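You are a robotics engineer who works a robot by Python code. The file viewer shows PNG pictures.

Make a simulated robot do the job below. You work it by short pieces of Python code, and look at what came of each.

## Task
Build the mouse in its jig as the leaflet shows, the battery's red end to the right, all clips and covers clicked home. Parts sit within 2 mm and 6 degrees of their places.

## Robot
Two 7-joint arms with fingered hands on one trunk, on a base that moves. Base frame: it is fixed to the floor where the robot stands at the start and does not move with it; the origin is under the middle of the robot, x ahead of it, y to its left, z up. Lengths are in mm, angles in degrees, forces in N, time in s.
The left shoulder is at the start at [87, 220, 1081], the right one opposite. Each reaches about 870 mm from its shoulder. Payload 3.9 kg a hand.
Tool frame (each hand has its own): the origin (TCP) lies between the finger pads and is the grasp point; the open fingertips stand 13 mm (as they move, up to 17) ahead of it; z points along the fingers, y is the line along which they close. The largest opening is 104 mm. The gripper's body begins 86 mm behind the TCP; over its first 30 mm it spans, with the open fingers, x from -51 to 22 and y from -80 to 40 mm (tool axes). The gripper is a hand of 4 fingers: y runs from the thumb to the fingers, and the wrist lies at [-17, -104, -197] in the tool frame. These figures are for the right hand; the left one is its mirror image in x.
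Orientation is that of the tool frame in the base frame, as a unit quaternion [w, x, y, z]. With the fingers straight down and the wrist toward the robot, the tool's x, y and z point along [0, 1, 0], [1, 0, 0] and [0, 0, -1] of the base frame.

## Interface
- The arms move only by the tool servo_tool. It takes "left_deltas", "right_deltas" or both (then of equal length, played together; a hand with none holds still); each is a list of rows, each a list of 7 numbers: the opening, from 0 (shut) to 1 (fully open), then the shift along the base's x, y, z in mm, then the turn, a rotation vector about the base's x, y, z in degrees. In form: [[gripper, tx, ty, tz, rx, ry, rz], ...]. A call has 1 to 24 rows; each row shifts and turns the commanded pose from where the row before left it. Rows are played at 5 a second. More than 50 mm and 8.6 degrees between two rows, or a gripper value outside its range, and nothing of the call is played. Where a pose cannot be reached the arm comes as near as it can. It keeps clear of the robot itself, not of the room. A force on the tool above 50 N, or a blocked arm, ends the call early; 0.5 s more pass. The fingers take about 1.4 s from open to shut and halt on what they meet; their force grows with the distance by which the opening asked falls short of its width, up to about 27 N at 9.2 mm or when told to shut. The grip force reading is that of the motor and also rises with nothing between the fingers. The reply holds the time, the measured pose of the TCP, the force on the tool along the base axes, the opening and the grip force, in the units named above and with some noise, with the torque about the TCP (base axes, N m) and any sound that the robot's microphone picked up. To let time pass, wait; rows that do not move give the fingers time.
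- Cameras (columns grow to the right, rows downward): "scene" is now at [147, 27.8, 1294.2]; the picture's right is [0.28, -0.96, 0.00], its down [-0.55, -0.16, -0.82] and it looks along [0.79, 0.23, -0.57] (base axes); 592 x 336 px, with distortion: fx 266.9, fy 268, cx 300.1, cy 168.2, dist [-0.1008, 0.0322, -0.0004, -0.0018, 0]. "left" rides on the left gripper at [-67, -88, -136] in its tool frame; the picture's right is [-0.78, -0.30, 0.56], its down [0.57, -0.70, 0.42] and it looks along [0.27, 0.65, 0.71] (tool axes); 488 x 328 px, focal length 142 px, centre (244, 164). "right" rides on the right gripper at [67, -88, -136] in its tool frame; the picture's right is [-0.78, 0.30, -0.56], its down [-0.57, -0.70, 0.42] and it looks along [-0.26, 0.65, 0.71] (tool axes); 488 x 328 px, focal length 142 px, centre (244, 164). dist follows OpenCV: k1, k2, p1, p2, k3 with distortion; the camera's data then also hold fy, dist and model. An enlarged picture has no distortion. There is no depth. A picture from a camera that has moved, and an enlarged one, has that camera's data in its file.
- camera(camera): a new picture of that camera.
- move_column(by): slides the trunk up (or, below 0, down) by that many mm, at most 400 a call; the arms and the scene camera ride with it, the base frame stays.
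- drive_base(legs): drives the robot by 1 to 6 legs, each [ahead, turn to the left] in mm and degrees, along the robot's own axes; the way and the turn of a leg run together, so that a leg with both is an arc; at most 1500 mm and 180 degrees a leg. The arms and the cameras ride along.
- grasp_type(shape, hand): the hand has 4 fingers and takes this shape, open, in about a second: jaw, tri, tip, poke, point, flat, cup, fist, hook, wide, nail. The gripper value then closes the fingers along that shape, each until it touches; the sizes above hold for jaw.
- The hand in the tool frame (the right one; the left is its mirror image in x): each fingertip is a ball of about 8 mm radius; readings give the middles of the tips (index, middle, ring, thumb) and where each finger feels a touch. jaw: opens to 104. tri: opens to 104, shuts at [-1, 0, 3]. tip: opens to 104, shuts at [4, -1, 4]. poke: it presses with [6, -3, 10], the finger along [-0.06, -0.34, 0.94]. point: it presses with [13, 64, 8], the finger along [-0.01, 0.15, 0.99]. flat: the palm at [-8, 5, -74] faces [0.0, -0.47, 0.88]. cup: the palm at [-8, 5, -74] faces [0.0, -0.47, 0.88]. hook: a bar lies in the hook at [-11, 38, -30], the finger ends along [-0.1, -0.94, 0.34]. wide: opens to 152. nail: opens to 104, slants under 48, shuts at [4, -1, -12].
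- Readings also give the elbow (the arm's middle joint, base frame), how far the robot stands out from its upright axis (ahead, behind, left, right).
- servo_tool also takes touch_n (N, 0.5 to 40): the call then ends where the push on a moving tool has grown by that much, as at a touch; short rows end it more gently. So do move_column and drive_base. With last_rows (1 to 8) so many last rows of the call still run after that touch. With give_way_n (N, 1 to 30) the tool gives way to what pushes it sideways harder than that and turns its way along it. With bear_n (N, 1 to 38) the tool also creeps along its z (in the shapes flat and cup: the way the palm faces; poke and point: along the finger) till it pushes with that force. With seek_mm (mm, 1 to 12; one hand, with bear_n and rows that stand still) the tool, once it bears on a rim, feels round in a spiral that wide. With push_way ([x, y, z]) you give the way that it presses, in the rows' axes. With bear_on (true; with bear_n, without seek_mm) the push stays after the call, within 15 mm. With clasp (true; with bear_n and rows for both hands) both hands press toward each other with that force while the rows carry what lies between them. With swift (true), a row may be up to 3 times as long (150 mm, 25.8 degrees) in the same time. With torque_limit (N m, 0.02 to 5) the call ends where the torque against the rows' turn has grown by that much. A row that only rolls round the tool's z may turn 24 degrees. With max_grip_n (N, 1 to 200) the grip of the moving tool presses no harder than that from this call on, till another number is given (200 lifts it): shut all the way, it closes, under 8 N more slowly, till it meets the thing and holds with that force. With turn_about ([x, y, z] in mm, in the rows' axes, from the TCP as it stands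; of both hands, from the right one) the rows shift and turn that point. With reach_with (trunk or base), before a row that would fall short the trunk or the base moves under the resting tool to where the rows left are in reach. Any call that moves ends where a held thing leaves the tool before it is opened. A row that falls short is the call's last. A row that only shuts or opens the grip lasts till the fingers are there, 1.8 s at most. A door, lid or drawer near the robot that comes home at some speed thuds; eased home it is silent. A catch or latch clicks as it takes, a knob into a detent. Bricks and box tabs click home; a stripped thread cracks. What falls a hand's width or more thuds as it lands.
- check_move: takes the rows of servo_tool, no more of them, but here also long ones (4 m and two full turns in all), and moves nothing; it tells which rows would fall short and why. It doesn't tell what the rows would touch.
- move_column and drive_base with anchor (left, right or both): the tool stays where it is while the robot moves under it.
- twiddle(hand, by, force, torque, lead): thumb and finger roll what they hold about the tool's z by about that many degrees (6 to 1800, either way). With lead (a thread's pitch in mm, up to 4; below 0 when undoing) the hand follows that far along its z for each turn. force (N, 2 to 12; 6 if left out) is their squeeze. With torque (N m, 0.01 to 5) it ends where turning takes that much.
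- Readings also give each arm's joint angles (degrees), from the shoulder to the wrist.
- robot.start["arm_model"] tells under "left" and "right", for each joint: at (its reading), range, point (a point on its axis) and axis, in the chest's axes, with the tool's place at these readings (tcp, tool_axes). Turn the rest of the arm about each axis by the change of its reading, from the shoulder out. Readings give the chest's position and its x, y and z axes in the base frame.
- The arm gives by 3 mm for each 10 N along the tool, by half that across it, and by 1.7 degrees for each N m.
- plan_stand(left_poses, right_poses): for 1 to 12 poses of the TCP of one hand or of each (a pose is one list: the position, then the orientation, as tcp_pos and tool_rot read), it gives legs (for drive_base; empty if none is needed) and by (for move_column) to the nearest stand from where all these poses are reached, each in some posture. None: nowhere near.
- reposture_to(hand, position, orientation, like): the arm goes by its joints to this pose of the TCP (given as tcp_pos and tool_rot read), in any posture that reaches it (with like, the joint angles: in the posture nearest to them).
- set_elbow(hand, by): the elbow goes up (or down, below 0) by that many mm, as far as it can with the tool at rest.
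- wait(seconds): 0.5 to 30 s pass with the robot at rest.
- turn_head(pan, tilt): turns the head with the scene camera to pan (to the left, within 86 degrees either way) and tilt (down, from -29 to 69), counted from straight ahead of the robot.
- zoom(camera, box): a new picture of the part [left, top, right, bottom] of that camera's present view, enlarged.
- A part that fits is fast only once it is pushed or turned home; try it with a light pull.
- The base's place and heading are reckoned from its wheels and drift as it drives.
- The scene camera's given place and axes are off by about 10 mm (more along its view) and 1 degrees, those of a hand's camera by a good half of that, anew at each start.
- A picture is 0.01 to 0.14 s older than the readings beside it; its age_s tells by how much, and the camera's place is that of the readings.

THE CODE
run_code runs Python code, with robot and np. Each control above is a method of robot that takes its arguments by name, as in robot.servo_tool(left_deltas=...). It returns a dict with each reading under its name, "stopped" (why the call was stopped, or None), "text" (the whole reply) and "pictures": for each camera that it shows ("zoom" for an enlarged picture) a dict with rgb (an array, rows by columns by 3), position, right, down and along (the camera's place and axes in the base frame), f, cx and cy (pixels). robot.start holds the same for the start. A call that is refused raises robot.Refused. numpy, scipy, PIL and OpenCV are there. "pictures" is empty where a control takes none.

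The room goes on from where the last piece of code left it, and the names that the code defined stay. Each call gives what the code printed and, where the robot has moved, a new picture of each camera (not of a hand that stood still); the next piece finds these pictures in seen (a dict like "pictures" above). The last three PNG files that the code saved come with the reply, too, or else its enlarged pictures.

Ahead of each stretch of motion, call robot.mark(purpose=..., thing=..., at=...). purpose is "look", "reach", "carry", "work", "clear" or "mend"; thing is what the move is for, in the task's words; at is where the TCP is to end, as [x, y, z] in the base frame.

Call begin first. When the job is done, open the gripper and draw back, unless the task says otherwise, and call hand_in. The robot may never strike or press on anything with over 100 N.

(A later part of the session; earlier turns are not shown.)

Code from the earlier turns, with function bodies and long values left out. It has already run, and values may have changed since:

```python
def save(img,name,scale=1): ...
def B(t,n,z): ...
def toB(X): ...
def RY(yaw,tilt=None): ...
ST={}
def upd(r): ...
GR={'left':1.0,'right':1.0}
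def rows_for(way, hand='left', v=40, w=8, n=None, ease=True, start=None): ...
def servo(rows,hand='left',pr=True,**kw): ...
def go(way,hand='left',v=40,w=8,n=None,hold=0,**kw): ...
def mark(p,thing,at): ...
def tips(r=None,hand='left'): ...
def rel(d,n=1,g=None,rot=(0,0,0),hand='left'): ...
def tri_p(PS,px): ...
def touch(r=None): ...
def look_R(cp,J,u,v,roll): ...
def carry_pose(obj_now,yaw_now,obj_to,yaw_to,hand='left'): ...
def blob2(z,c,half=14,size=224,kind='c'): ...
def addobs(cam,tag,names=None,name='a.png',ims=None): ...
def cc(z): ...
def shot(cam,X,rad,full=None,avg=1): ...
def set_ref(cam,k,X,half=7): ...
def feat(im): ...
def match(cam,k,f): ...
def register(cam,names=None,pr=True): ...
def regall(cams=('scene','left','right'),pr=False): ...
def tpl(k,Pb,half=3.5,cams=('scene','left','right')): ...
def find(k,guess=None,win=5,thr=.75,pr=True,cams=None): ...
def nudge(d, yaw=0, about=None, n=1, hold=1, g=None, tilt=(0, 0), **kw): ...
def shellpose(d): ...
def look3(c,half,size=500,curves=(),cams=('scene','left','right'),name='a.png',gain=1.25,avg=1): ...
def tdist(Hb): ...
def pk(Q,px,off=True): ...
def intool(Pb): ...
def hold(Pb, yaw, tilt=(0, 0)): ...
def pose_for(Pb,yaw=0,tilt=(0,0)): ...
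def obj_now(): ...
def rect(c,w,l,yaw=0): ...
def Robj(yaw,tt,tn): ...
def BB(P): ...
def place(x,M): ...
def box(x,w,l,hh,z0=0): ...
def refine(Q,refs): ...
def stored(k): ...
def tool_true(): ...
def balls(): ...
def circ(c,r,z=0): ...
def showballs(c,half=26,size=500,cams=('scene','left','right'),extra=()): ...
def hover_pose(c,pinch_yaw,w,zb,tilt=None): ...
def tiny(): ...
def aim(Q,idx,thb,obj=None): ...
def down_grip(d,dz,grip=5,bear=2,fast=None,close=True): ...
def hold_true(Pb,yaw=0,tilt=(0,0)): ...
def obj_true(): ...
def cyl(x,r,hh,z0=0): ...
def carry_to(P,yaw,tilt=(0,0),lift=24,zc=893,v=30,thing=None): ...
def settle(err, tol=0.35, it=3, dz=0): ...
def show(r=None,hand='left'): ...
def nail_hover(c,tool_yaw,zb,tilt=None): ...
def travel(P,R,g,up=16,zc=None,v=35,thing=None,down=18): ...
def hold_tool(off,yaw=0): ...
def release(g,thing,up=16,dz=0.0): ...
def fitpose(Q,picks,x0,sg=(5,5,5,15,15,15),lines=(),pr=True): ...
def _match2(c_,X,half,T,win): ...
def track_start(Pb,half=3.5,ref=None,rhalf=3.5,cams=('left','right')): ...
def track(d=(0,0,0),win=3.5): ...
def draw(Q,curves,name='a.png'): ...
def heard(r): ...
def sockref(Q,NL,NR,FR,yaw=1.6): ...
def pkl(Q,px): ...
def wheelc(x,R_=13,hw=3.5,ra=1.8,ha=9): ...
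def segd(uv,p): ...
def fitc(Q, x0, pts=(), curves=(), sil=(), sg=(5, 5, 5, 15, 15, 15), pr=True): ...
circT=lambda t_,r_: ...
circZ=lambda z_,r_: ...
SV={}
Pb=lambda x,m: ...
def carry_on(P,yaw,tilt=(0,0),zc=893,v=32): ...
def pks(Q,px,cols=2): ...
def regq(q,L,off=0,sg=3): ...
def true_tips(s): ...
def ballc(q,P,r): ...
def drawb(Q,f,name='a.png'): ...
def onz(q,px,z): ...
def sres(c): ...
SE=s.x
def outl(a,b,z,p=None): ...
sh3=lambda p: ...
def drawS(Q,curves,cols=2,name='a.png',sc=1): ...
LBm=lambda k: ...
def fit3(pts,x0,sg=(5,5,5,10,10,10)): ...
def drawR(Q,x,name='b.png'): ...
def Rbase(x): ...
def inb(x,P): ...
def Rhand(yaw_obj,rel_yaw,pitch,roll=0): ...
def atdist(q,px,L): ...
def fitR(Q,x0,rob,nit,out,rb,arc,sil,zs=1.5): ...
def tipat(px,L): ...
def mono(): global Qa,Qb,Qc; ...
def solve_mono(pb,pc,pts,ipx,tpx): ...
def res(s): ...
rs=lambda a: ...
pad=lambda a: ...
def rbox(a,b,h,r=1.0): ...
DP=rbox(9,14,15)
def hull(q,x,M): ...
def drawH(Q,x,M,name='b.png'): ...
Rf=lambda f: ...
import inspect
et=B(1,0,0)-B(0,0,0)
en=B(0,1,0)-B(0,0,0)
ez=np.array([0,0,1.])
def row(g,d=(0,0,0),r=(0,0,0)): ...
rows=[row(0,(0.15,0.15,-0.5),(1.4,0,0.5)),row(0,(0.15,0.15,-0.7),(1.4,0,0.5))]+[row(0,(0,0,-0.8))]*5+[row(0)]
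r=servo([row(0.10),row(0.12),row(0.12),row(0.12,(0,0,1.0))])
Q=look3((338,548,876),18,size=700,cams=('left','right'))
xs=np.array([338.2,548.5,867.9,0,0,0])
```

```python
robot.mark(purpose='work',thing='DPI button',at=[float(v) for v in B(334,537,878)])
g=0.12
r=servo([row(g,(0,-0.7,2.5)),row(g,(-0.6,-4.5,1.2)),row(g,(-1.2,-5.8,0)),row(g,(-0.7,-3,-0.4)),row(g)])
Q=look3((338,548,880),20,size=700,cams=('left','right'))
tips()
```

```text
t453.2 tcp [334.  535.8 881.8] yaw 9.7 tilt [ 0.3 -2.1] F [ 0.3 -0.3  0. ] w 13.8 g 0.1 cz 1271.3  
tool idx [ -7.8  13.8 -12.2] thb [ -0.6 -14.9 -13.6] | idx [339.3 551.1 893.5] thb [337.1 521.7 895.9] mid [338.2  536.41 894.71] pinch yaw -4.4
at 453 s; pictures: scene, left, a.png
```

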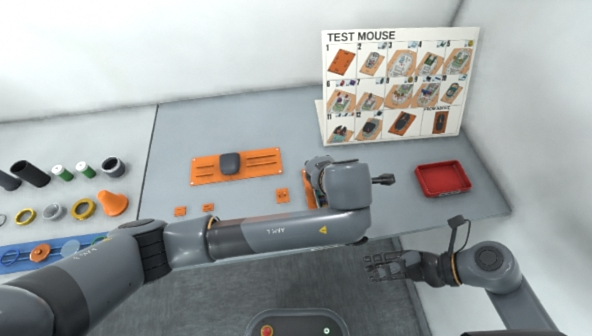

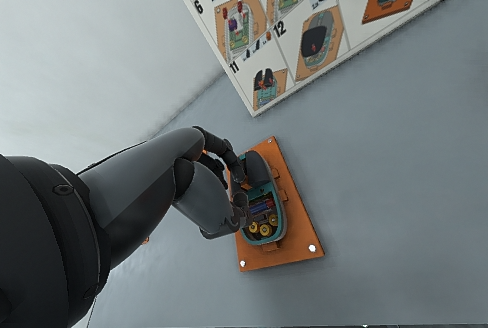

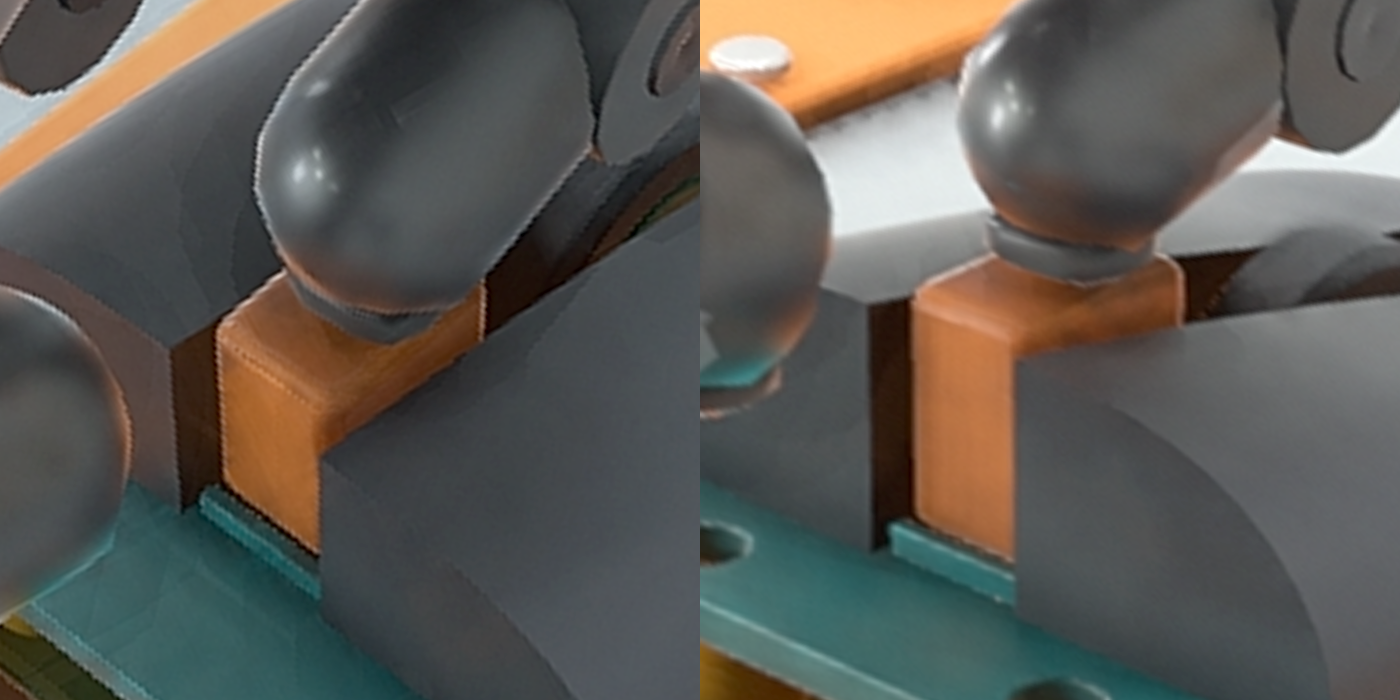

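```python
xs=np.array([338.0,548.3,869.3,0,0,0])
top=np.array([[xs[0]+a,xs[1]+b,xs[2]+15] for a,b in ((-4.5,-7),(4.5,-7),(4.5,7),(-4.5,7),(-4.5,-7))])
ln=np.array([[xs[0],xs[1],z] for z in (884.3,886.5,895)])
nail=np.array([[xs[0]+a,xs[1],886.5] for a in (-5,5)])
draw(Q,[top,ln,nail],name='b.png')
```

```text
at 453 s; pictures: b.png
```

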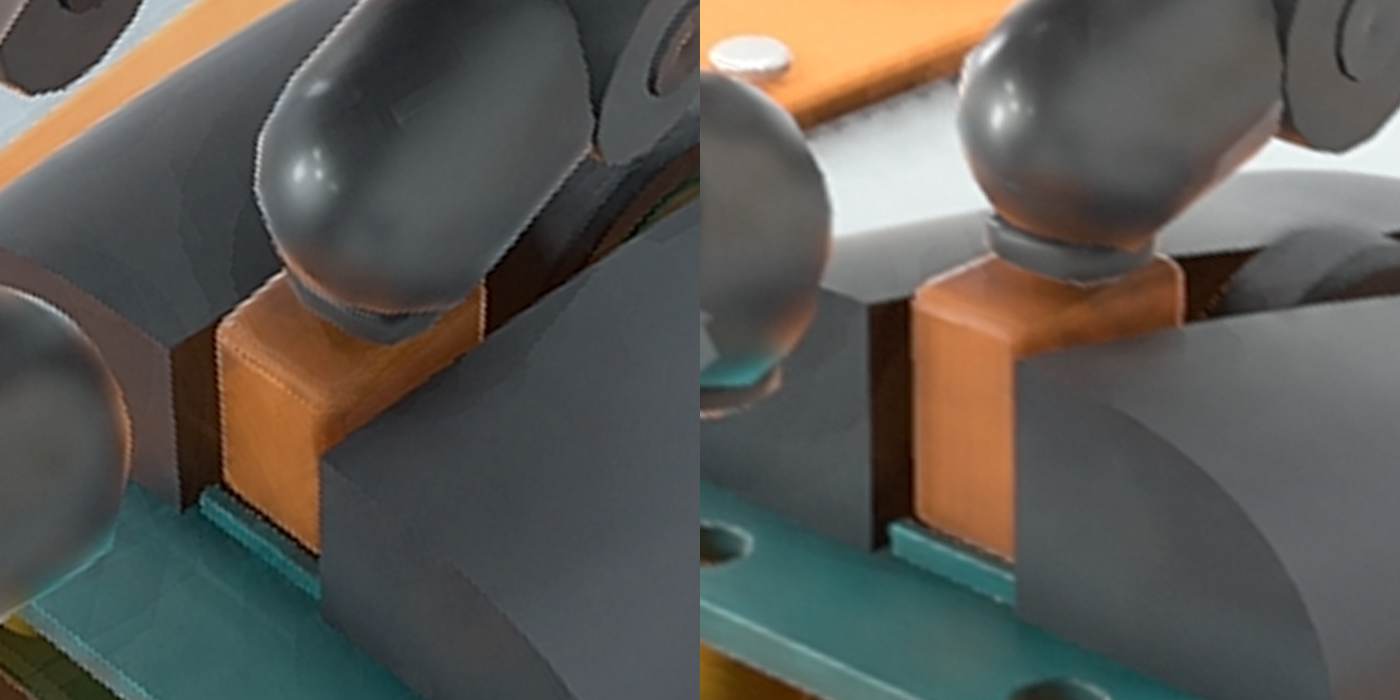

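```python
print(place(xs,DP)[:2], Q[0].keys(), BB)
draw(Q,[np.array([B(*p) for p in c]) for c in (top,ln,nail)],name='b.png')
```

```text
[[630.49200897  88.26871826 870.3       ]
 [630.5773355   88.16542947 869.8       ]] dict_keys(['position', 'along', 'right', 'down', 'f', 'cx', 'cy', 'rgb']) <function BB at 0x7f713e6f6160>
at 453 s; pictures: b.png
```

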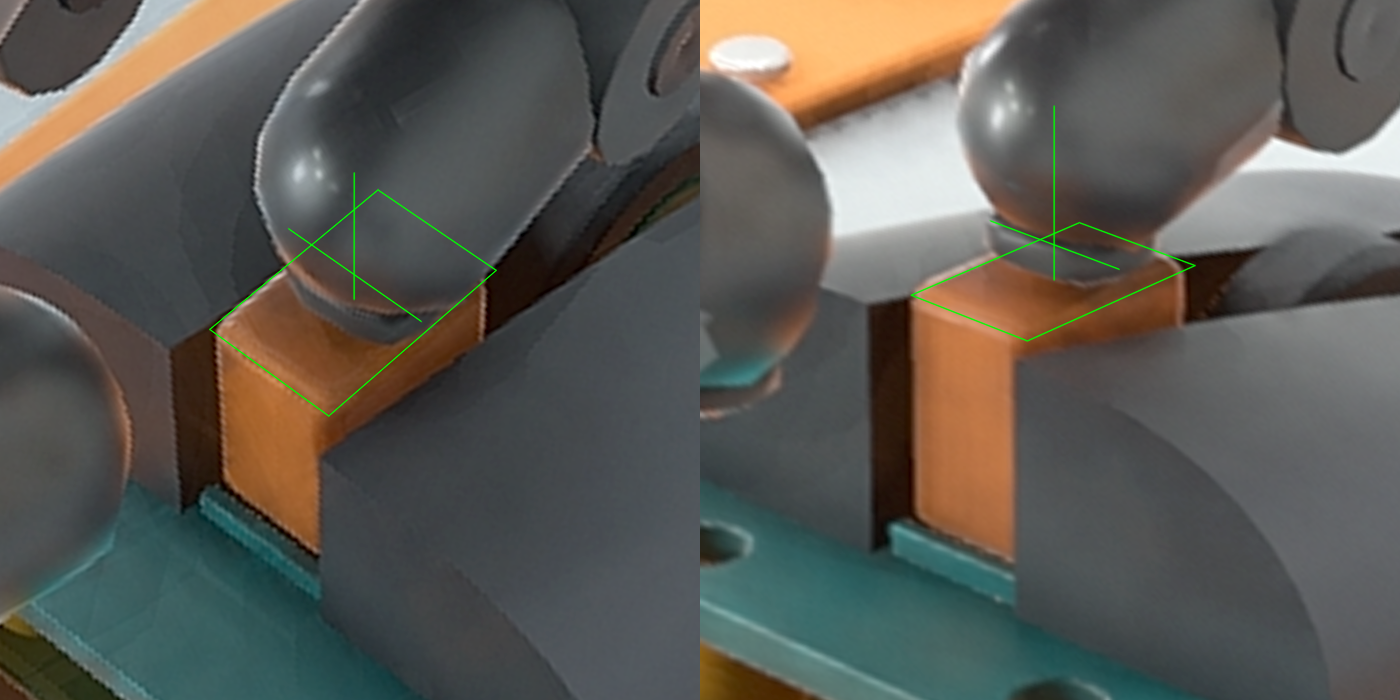

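```python
r=servo([row(g,(0,0,-0.9))]*8+[row(g)],touch_n=8)
heard(r); print(r['stopped']); touch(r)
Q=look3((338,548,878),20,size=700,cams=('left','right'))
tips()
```

```text
t455.2 tcp [334.6 538.  877.4] yaw 9.8 tilt [ 0.4 -1.8] F [-0.1  2.2  5.1] w 12.4 g 0.1 cz 1271.3  ['heard: snap']
HEARD: ['heard: snap']
None
['left_touch: [[-8.8, 12.9, -5.5], -, -, -]']
tool idx [ -7.5  12.6 -11.4] thb [ -0.6 -14.9 -13.6] | idx [339.8 552.1 888.4] thb [337.6 523.9 891.5] mid [338.71 537.98 889.93] pinch yaw -4.3
at 455 s; pictures: scene, a.png
```

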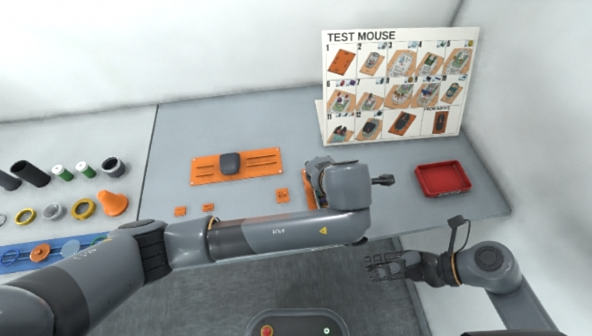

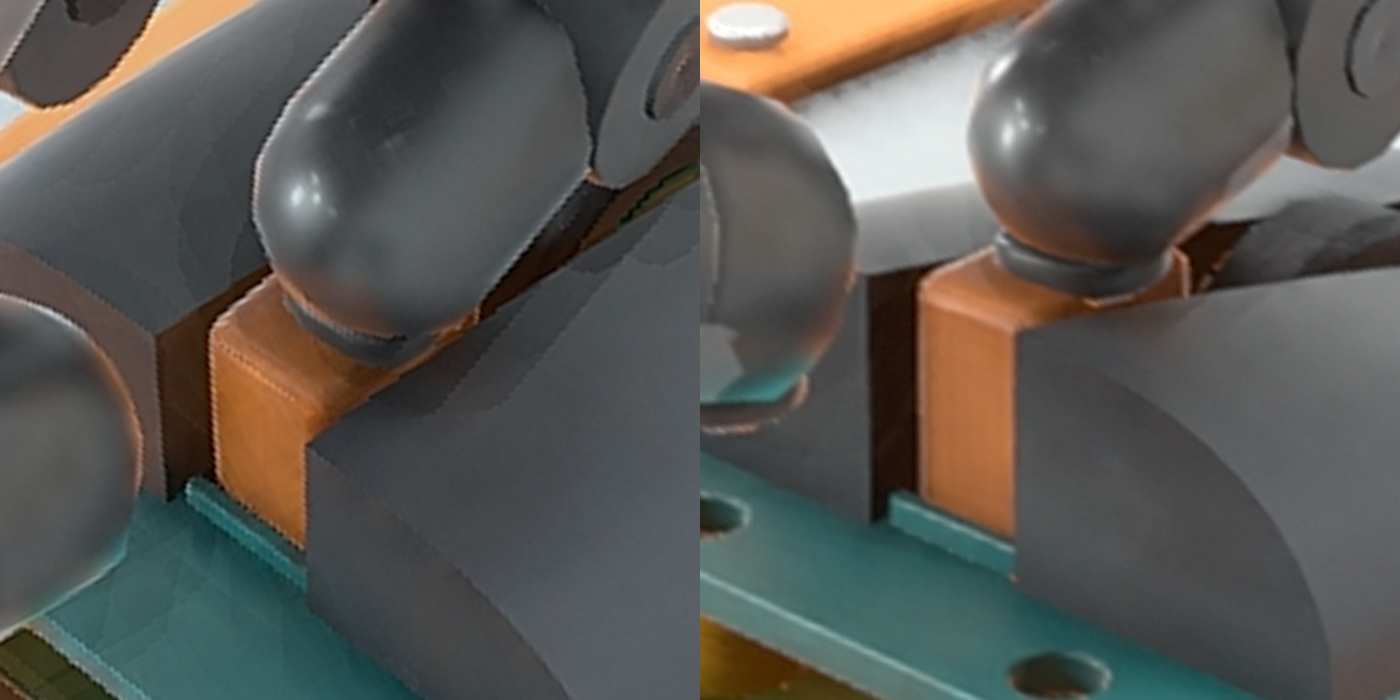

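```python
print([k for k in SV.keys() if 'cover' in str(k)])
z=robot.zoom(camera='scene',box=[205,135,260,190])
from PIL import Image
Image.fromarray(z['pictures']['zoom']['rgb']).save('a.png')
z2=robot.zoom(camera='scene',box=[352,108,392,148])
Image.fromarray(z2['pictures']['zoom']['rgb']).save('b.png')
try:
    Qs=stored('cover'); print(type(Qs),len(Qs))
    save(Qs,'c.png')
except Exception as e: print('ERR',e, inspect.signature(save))
```

```text
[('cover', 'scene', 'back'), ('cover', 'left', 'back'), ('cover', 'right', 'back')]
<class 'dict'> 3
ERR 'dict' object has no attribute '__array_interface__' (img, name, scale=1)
at 455 s; pictures: a.png, b.png
```

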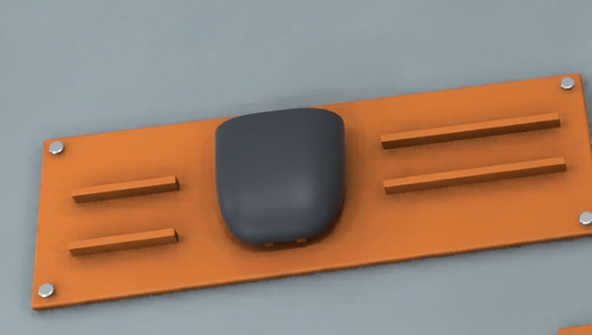

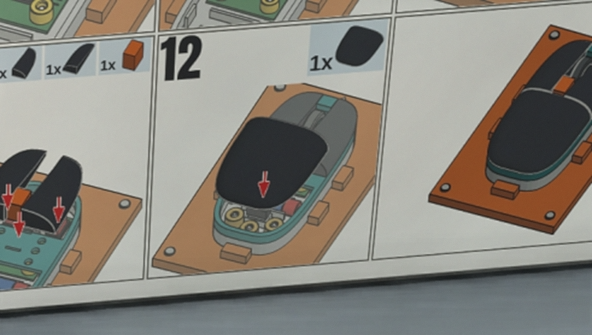

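```python
for k in Qs: print(k, Qs[k].keys(), Qs[k]['rgb'].shape, toB(Qs[k]['position']))
ims=[Qs[k]['rgb'] for k in Qs]
Image.fromarray(ims[0]).save('a.png'); Image.fromarray(ims[1]).save('b.png'); Image.fromarray(ims[2]).save('c.png')
```

```text
scene dict_keys(['position', 'right', 'down', 'along', 'f', 'cx', 'cy', 'age_s', 'rgb', 'cam', 'corr']) (335, 592, 3) [ 213.11529598  233.95548854 1370.4       ]
left dict_keys(['position', 'right', 'down', 'along', 'f', 'cx', 'cy', 'age_s', 'rgb', 'cam', 'corr']) (328, 488, 3) [  92.1534976   596.41212503 1329.4       ]
right dict_keys(['position', 'right', 'down', 'along', 'f', 'cx', 'cy', 'age_s', 'rgb', 'cam', 'corr']) (328, 488, 3) [ 351.50798388  527.56373764 1343.8       ]
at 455 s; pictures: a.png, b.png, c.png
```

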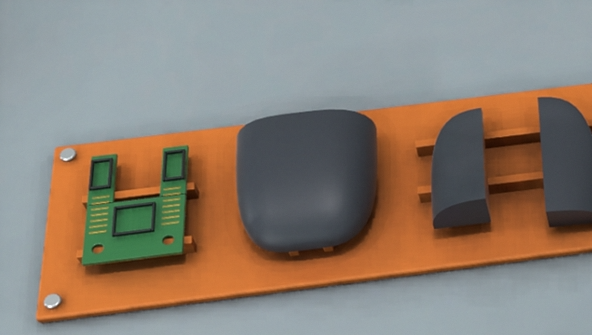

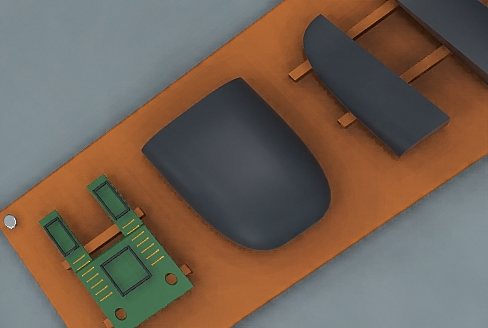

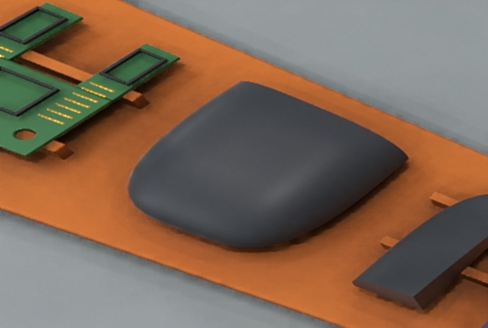

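```python
register('scene',['tFL','tFR','tNL','tNR'])
Q=look3((98,661,858),45,size=700,cams=('scene','right'),gain=1.6,avg=3)
import dis
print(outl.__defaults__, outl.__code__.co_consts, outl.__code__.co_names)
o=outl(29,60,0); print(o.shape,o[:3], o.min(0),o.max(0))
```

```text
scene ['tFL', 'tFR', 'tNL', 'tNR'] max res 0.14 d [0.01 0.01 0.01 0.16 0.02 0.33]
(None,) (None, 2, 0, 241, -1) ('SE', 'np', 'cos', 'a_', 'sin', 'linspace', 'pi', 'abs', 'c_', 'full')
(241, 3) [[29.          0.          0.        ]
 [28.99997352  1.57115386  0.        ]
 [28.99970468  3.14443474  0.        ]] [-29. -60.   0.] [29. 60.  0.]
at 455 s; pictures: a.png
```

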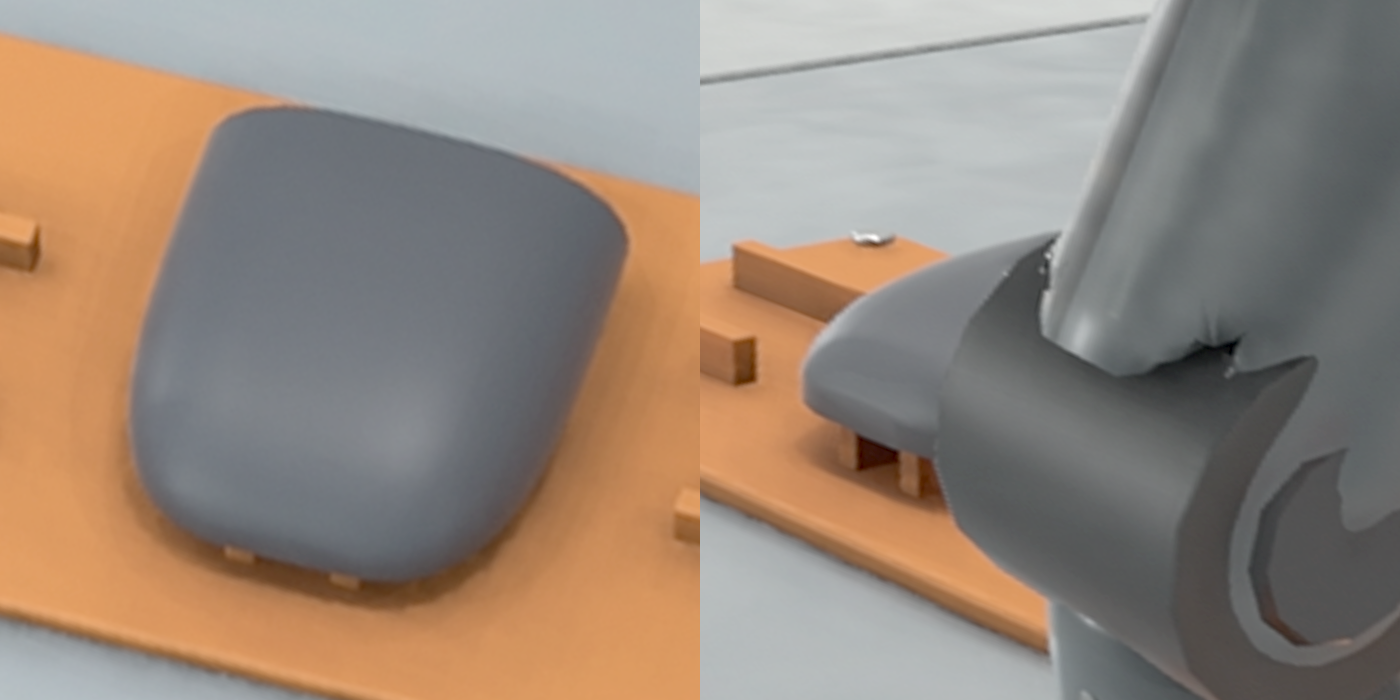

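```python
print(SE)
import cv2
from scipy.optimize import least_squares
from scipy.spatial import ConvexHull
from scipy.spatial.transform import Rotation as Rot
O0=B(0,0,0); MB=np.c_[et,en,ez]
def b2base(P): return O0+np.asarray(P)@MB.T
def prj(q,Pbase):
    d=np.asarray(Pbase)-q['position']; zc=d@q['along']
    return np.c_[q['cx']+q['f']*(d@q['right'])/zc, q['cy']+q['f']*(d@q['down'])/zc]
def hull_sd(uv,px):
    h=ConvexHull(uv); return (px@h.equations[:,:2].T+h.equations[:,2]).max(1)
def dome(a=29,b=60,y0=0.5,p=3,s=3,H=13,qq=2,e=2,nr=14,na=61):
    pts=[]
    th=np.linspace(0,np.pi,na)
    for ph in np.linspace(0,np.pi/2,nr):
        rho=np.cos(ph)**(2/qq); z=s+H*np.sin(ph)**(2/e)
        c,sn=np.cos(th),np.sin(th); k=(np.abs(c)**p+np.abs(sn)**p)**(-1/p)
        X=a*rho*k*c; Y=-np.maximum(b*rho*k*sn,y0)
        pts.append(np.c_[X,Y,np.full(na,z)])
        if ph==0: pts.append(np.c_[X,Y,np.zeros(na)])
    return np.vstack(pts)
def plc(x,M):
    return place(np.asarray(x,float),M)
def edge_pts(q,uv_hull,step=6,rng=6,mode='orange'):
    img=cv2.GaussianBlur(q['rgb'].astype(np.float32),(0,0),0.8)
    h=ConvexHull(uv_hull); V=uv_hull[h.vertices]; V=np.vstack([V,V[:1]])
    L=np.r_[0,np.cumsum(np.linalg.norm(np.diff(V,axis=0),axis=1))]
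    ss=np.arange(0,L[-1],step); P=np.c_[np.interp(ss,L,V[:,0]),np.interp(ss,L,V[:,1])]
    T=np.roll(P,-1,0)-np.roll(P,1,0); N=np.c_[T[:,1],-T[:,0]]; N/=np.linalg.norm(N,axis=1)[:,None]
    if ((P-P.mean(0))*N).sum()<0: N=-N
    f=(img[...,0]-img[...,2])/(img[...,0]+img[...,2]+1)
    out=[]; u=np.arange(-rng,rng+.01,0.25)
    from scipy.ndimage import map_coordinates
    for p_,n_ in zip(P,N):
        pp=p_+u[:,None]*n_; v=map_coordinates(f,[pp[:,1],pp[:,0]],order=1,mode='nearest')
        lo,hi=v[:4].mean(),v[-4:].mean()
        if hi-lo<0.25 or lo>0.08: continue
        k=np.argmax(v>(lo+hi)/2); out.append(pp[k])
    return np.array(out)
x0=np.array([98.2,692,852,0,0,0.])
M=dome(p=SE if np.isscalar(SE) else 3)
views=[Q[0],Q[1]]+[Qs[k] for k in Qs]
def ov(views,Pb_,pts=None,name='b.png',H=600):
    ims=[]
    for i,q in enumerate(views):
        sc=H/q['rgb'].shape[0]; im=cv2.resize(q['rgb'],None,fx=sc,fy=sc,interpolation=cv2.INTER_CUBIC).copy()
        uv=prj(q,Pb_); h=ConvexHull(uv); V=(uv[h.vertices]+.5)*sc-.5
        cv2.polylines(im,[np.round(V*16).astype(np.int32)],True,(0,255,0),1,cv2.LINE_AA,4)
        if pts is not None:
            for p_ in pts[i]: cv2.circle(im,tuple(np.round((p_+.5)*sc-.5).astype(int)),1,(255,0,0),-1)
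        ims.append(im[:H])
    Image.fromarray(np.hstack(ims)).save(name)
ov(views[:2],plc(x0,M),name='a.png'); ov(views[3:],plc(x0,M),name='b.png')
```

```text
[29.00131739 60.11328086  3.47574218  0.26906497  0.66780285]
at 455 s; pictures: a.png, b.png
```

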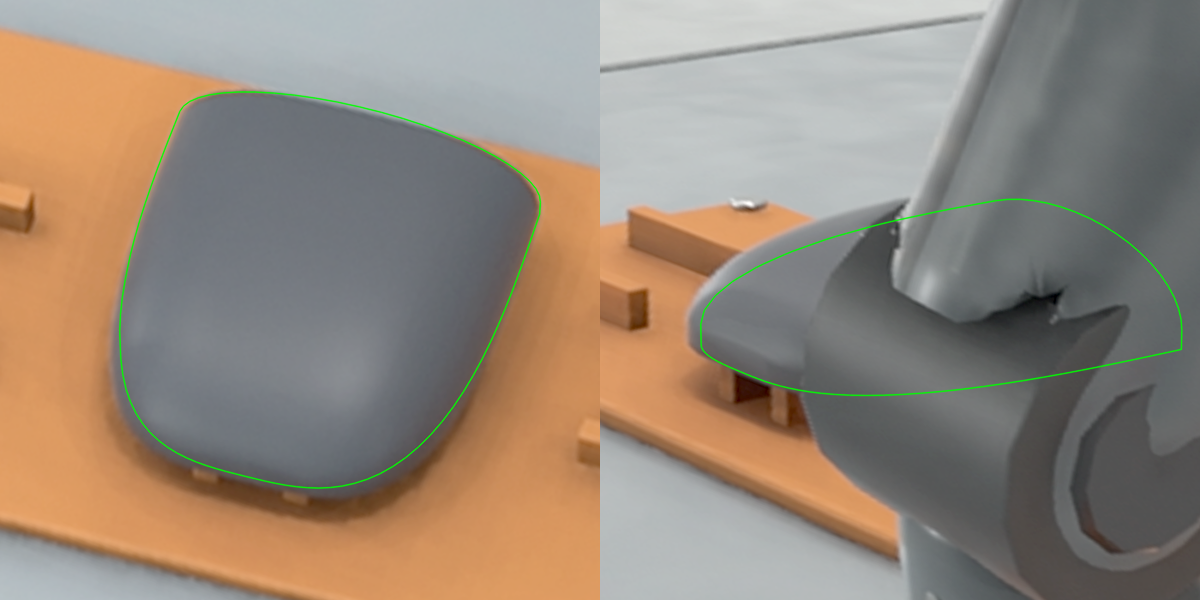

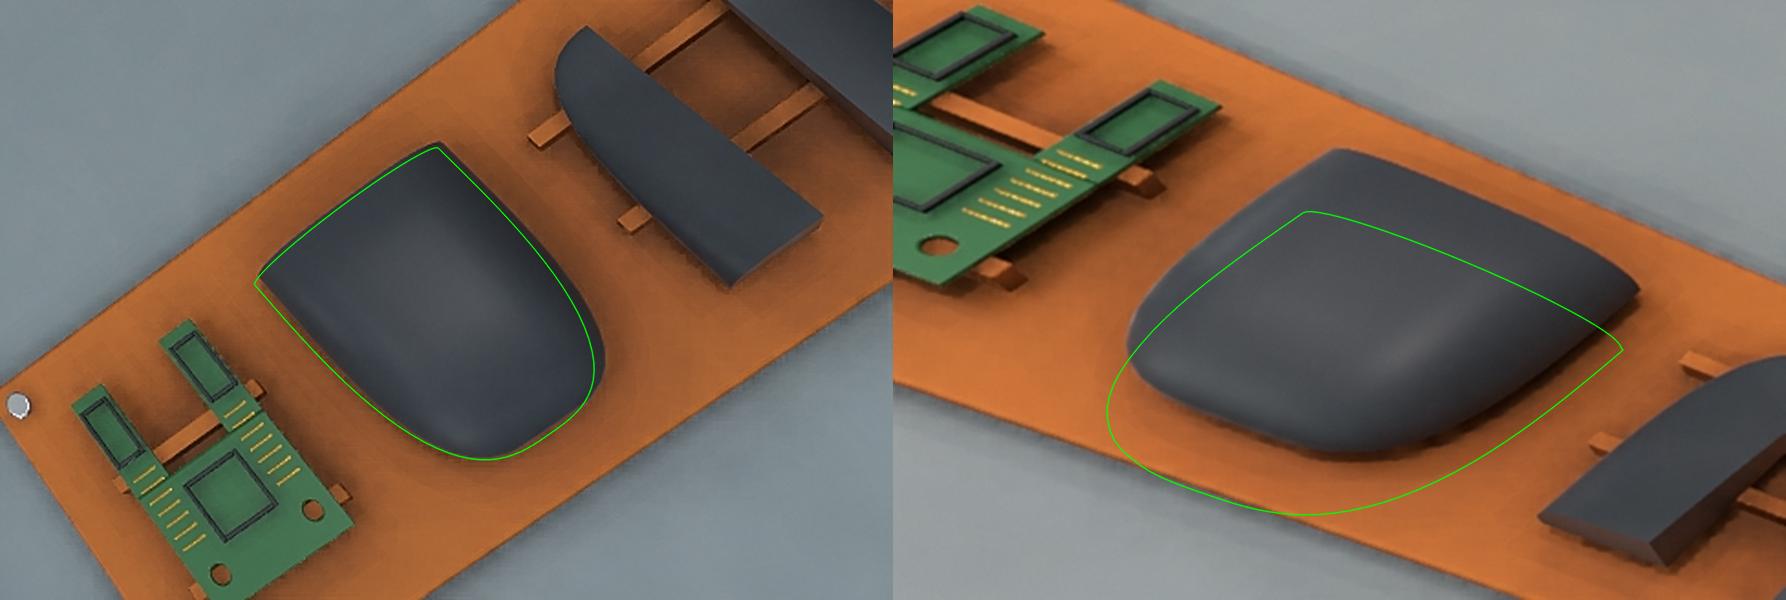

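```python
def shifted(q,d):
    q2=dict(q); q2['cx']=q['cx']+d[0]; q2['cy']=q['cy']+d[1]; return q2
def mdl(v): return dome(a=29,b=60,y0=v[0],p=3.476,s=v[1],H=v[2],qq=v[3],e=v[4])
v=np.array([0.4,3,15,2,2.]); xc=np.array([98.2,691.5,851.5,0,0,0.]); offs=np.array([[0,0],[2,-1],[12,-34.]])
rpx=np.array([(805,385),(812,405),(830,419),(860,432),(900,447),(930,456),(803,368),(812,347),(835,318),(870,292),(910,273),(950,258),(1000,244),(1040,234)],float)-[700,0]
for it in range(4):
    Pw=plc(xc,mdl(v)); V=[Q[0]]+[shifted(views[2+i],offs[i]) for i in range(3)]
    E=[edge_pts(q,prj(q,Pw),step=(12 if i==0 else 5),rng=(16 if i==0 else 7)) for i,q in enumerate(V)]
    def res(p):
        vv,xx,oo=p[:5],p[5:11],p[11:].reshape(3,2); Pw=plc(xx,mdl(vv)); out=[]
        VV=[Q[0]]+[shifted(views[2+i],oo[i]) for i in range(3)]
        for q,e_ in zip(VV,E):
            mmpp=np.linalg.norm(Pw.mean(0)-q['position'])/q['f']
            out.append(hull_sd(prj(q,Pw),e_)*mmpp)
        q=Q[1]; out.append(3*hull_sd(prj(q,Pw),rpx)*np.linalg.norm(Pw.mean(0)-q['position'])/q['f'])
        out.append([xx[4]/2,xx[5]/2,(vv[0]-.4)/.5,(vv[1]-3)/3,(vv[3]-2)/2,(vv[4]-2)/2])
        return np.concatenate(out)
    s=least_squares(res,np.r_[v,xc,offs.ravel()],loss='soft_l1',f_scale=0.3,diff_step=None,x_scale=1)
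    v,xc,offs=s.x[:5],s.x[5:11],s.x[11:].reshape(3,2)
    print(np.round(v,2),np.round(xc,2),np.round(offs,1).ravel(),np.sqrt(np.mean(s.fun**2)).round(2),[len(e) for e in E])
Pw=plc(xc,mdl(v)); V=[Q[0]]+[shifted(views[2+i],offs[i]) for i in range(3)]
ov([Q[0],Q[1]],Pw,[E[0],rpx],name='a.png'); ov(V[2:],Pw,E[2:],name='b.png')
```

```text
[ 1.26 -0.   17.43  3.57  1.94] [ 98.36 690.56 852.38  -0.28  -0.32   0.42] [  0.3   3.   -1.3  -6.5  15.7 -35.6] 0.41 [101, 6, 107, 71]
[ 1.46 -0.   17.4   3.63  1.93] [ 98.38 690.5  852.44  -0.28  -0.3    0.18] [  0.3   5.3  -1.7  -6.9  16.3 -36. ] 0.48 [101, 8, 106, 77]
[ 1.53 -0.   17.39  3.68  1.91] [ 98.37 690.49 852.43  -0.25  -0.32   0.07] [  0.3   5.8  -1.7  -7.   16.3 -36.3] 0.57 [101, 9, 106, 82]
[ 1.63 -0.   17.43  3.65  1.93] [ 98.39 690.48 852.41  -0.27  -0.35  -0.17] [  0.2   6.7  -1.9  -7.1  16.6 -36.5] 0.59 [101, 9, 106, 86]
at 455 s; pictures: a.png, b.png
```

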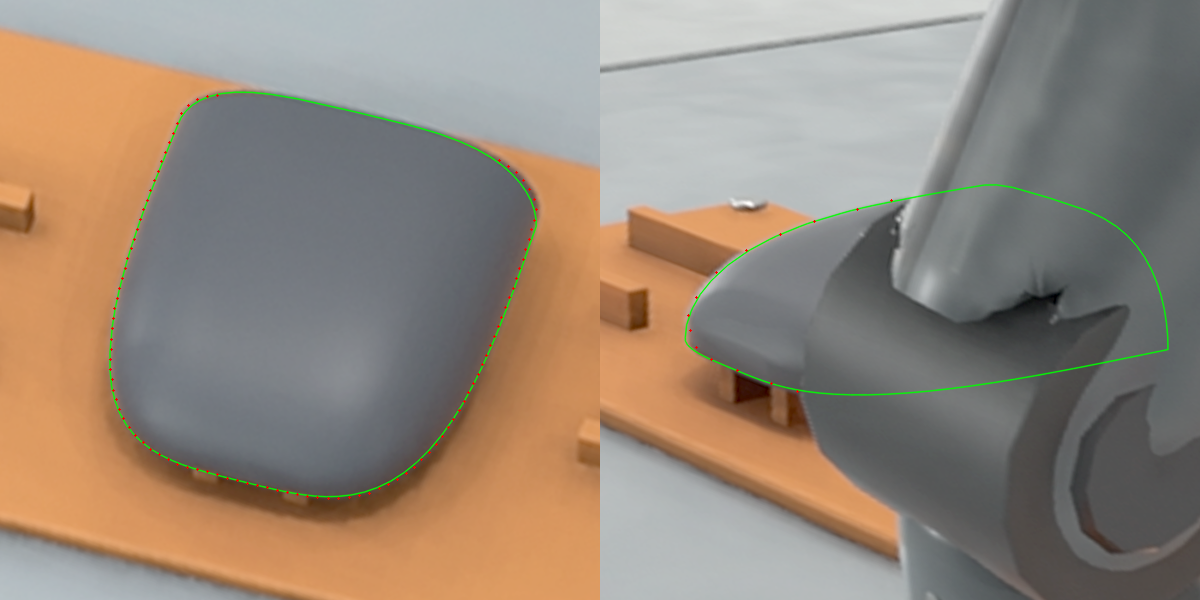

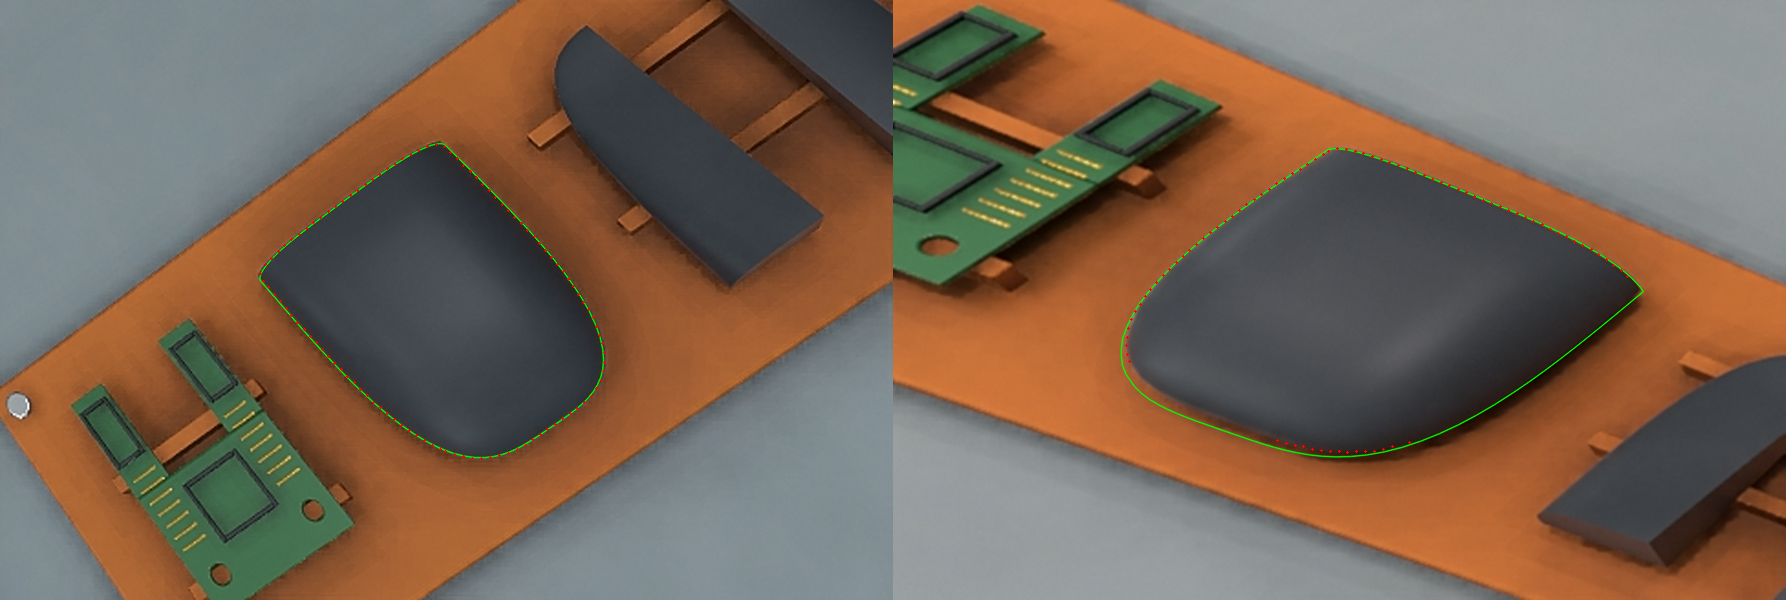

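```python
CV0=xc.copy(); CVv=v.copy()
print(hover_pose((98.4,667.7),-90.3,56,880))
print(RY(-82.4))
mid_tool=np.array([-5.65,-2.5,3.9])
Rg=RY(-82.7)
Ph=toB(B(98.4,667.7,876)-Rg@mid_tool); print(Ph)
# dry run of travel
class Stop(Exception): pass
_real=robot.servo_tool; _mk=robot.mark
cap=[]
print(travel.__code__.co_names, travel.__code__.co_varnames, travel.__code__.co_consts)
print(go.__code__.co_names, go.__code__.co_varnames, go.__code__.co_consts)
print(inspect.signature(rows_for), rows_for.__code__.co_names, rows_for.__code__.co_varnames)
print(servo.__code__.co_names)
```

```text
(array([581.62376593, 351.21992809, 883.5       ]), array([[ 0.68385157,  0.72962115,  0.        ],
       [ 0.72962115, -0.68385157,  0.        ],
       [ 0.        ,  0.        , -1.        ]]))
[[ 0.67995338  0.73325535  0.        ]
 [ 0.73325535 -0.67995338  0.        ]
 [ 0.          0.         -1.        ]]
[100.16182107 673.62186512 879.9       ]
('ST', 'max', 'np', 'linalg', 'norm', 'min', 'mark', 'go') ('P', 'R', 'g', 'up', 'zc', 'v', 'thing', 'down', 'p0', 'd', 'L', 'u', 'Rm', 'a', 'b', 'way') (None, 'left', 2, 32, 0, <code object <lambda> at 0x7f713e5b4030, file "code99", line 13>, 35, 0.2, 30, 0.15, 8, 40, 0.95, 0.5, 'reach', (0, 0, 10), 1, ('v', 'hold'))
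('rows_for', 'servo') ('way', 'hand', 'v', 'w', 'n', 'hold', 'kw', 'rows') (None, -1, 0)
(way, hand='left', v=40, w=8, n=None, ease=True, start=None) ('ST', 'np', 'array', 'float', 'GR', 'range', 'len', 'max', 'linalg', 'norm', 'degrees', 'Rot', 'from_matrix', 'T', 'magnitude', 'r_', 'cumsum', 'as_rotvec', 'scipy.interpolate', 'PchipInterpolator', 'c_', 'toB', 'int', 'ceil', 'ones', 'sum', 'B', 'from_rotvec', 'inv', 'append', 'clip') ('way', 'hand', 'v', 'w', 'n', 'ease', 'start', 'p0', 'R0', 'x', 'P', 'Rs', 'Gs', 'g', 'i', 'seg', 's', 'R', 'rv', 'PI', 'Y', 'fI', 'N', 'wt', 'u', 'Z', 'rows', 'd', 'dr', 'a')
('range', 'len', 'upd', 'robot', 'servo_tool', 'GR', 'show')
at 455 s; pictures: none, as the robot has not moved
```

```python
p0,R0=ST['left']; b0=toB(p0)
Ph=toB(B(98.4,667.7,878)-Rg@mid_tool)
def Rmix(Ra,Rb,s): return (Rot.from_rotvec(Rot.from_matrix(Rb@Ra.T).as_rotvec()*s)).as_matrix()@Ra
def lerp(s,z): 
    p=b0+(Ph-b0)*s; return B(p[0],p[1],z)
way=[(lerp(0,888),R0,0.12),(lerp(0.06,906),Rmix(R0,Rg,0.06),0.2),(lerp(0.5,918),Rmix(R0,Rg,0.55),0.65),(lerp(0.93,903),Rmix(R0,Rg,0.97),0.97),(B(*Ph),Rg,1.0)]
rows=rows_for(way,v=35,w=8)
print(len(rows)); print(np.round(np.array(rows),1))
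c=robot.check_move(left_deltas=[list(map(float,r_)) for r_ in rows]+[[1,0,0,-26,0,0,0]]); print(c['text'])
```

```text
16
[[  0.1  -0.    0.    9.4   0.    0.    0. ]
 [  0.2  -2.2  13.1  17.9   0.   -0.1  -4.5]
 [  0.3  -3.3  19.5   4.7   0.   -0.2  -7.2]
 [  0.3  -3.1  18.3   3.1   0.   -0.2  -7. ]
 [  0.4  -3.   17.8   2.3   0.   -0.2  -7. ]
 [  0.5  -3.   17.7   1.6   0.   -0.2  -7. ]
 [  0.6  -3.   17.9   1.    0.   -0.2  -7. ]
 [  0.6  -3.1  18.5   0.4   0.   -0.2  -7. ]
 [  0.7  -3.3  19.4  -0.    0.   -0.2  -7.1]
 [  0.7  -3.4  20.3  -0.8   0.   -0.2  -7.8]
 [  0.8  -3.5  21.   -1.7   0.   -0.2  -8.1]
 [  0.9  -3.6  21.3  -2.8   0.   -0.2  -7.7]
 [  0.9  -3.6  21.2  -3.9   0.   -0.1  -6.7]
 [  1.   -3.5  20.9  -5.2   0.   -0.1  -5.1]
 [  1.   -2.4  14.3 -13.2   0.   -0.1  -2.3]
 [  1.   -1.    6.1  -8.4   0.   -0.   -0.8]]
every row is in reach
left fingertips at the last pose, as now bent (base frame): [[585.0, 336.0, 865.0], [587.0, 361.0, 900.0], [597.0, 377.0, 908.0], [570.0, 361.0, 867.0]]
at 455 s; pictures: scene
```

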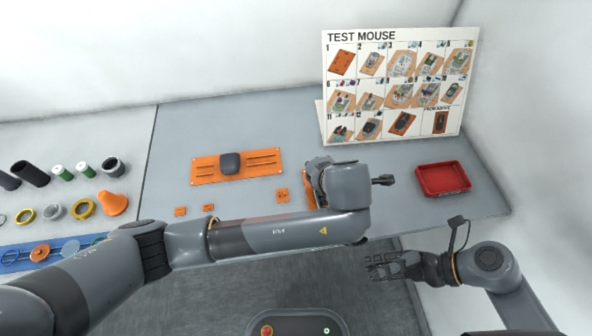

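```python
robot.mark(purpose='reach',thing='palm cover',at=[float(a) for a in B(*toB(B(98.4,667.7,854)-Rg@mid_tool))])
rows=[list(map(float,r_)) for r_ in rows]
r=servo(rows); heard(r)
r=robot.grasp_type(shape='tip',hand='left'); upd(r); GR['left']=1.0
tp=tips()
register('scene',['tFL','tFR','tNL','tNR'])
try: register('left',['tFL','tFR','tNL','tNR'])
except Exception as e: print(e)
Q=look3((98,665,862),75,size=600,gain=1.5)
```

```text
t458.9 tcp [100.2 672.7 878.6] yaw -82.9 tilt [-0.4  0.3] F [ 0.1  0.6 -0.4] w 91.7 g 0.0 cz 1270.0  
HEARD: []
tool idx [-11.5  59.2   3.4] thb [ -0.5 -59.5   1.1] | idx [160.3 668.9 874.8] thb [ 41.1 665.1 877.8] mid [100.71 667.   876.31] pinch yaw -88.2
scene ['tFL', 'tFR', 'tNL', 'tNR'] max res 0.12 d [ 0.    0.   -0.   -0.05  0.03  0.17]
left ['tFL', 'tNL'] max res 0.02 d [ 0.01  0.    0.02 -0.36 -0.46 -0.62]
at 460 s; pictures: scene, left, a.png
```

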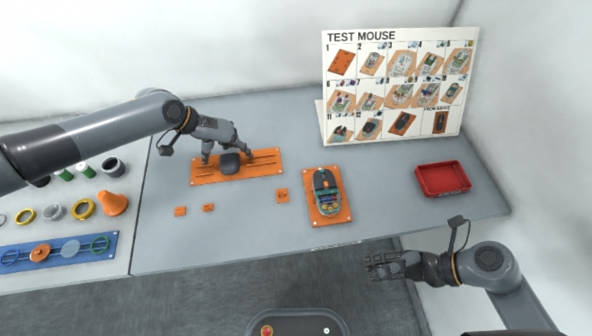

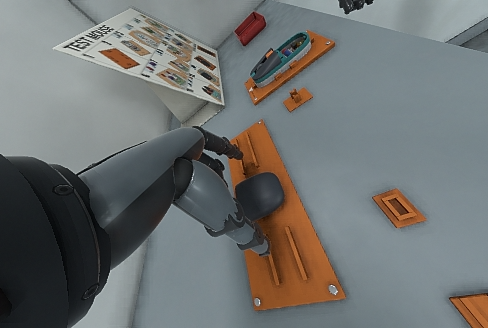

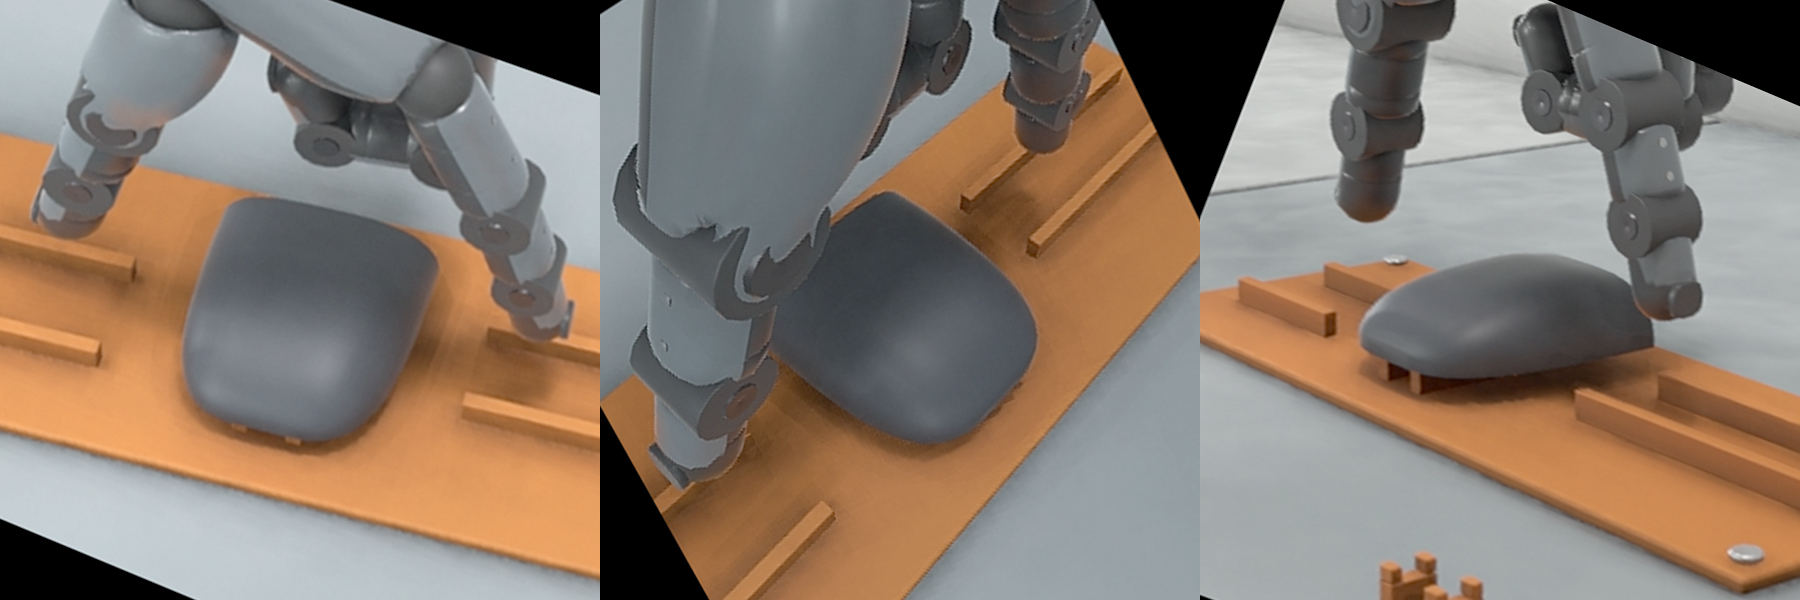

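```python
register('right',['jFL','jFR','jNL','jNR','tNR','tFR','tFL'])
Q=look3((98,662,852),55,size=900,cams=('scene','right'),gain=1.6,avg=3)
```

```text
right ['jNR', 'tNR'] max res 0.01 d [ 0.01  0.    0.01  0.17 -0.06  0.05]
at 460 s; pictures: a.png
```

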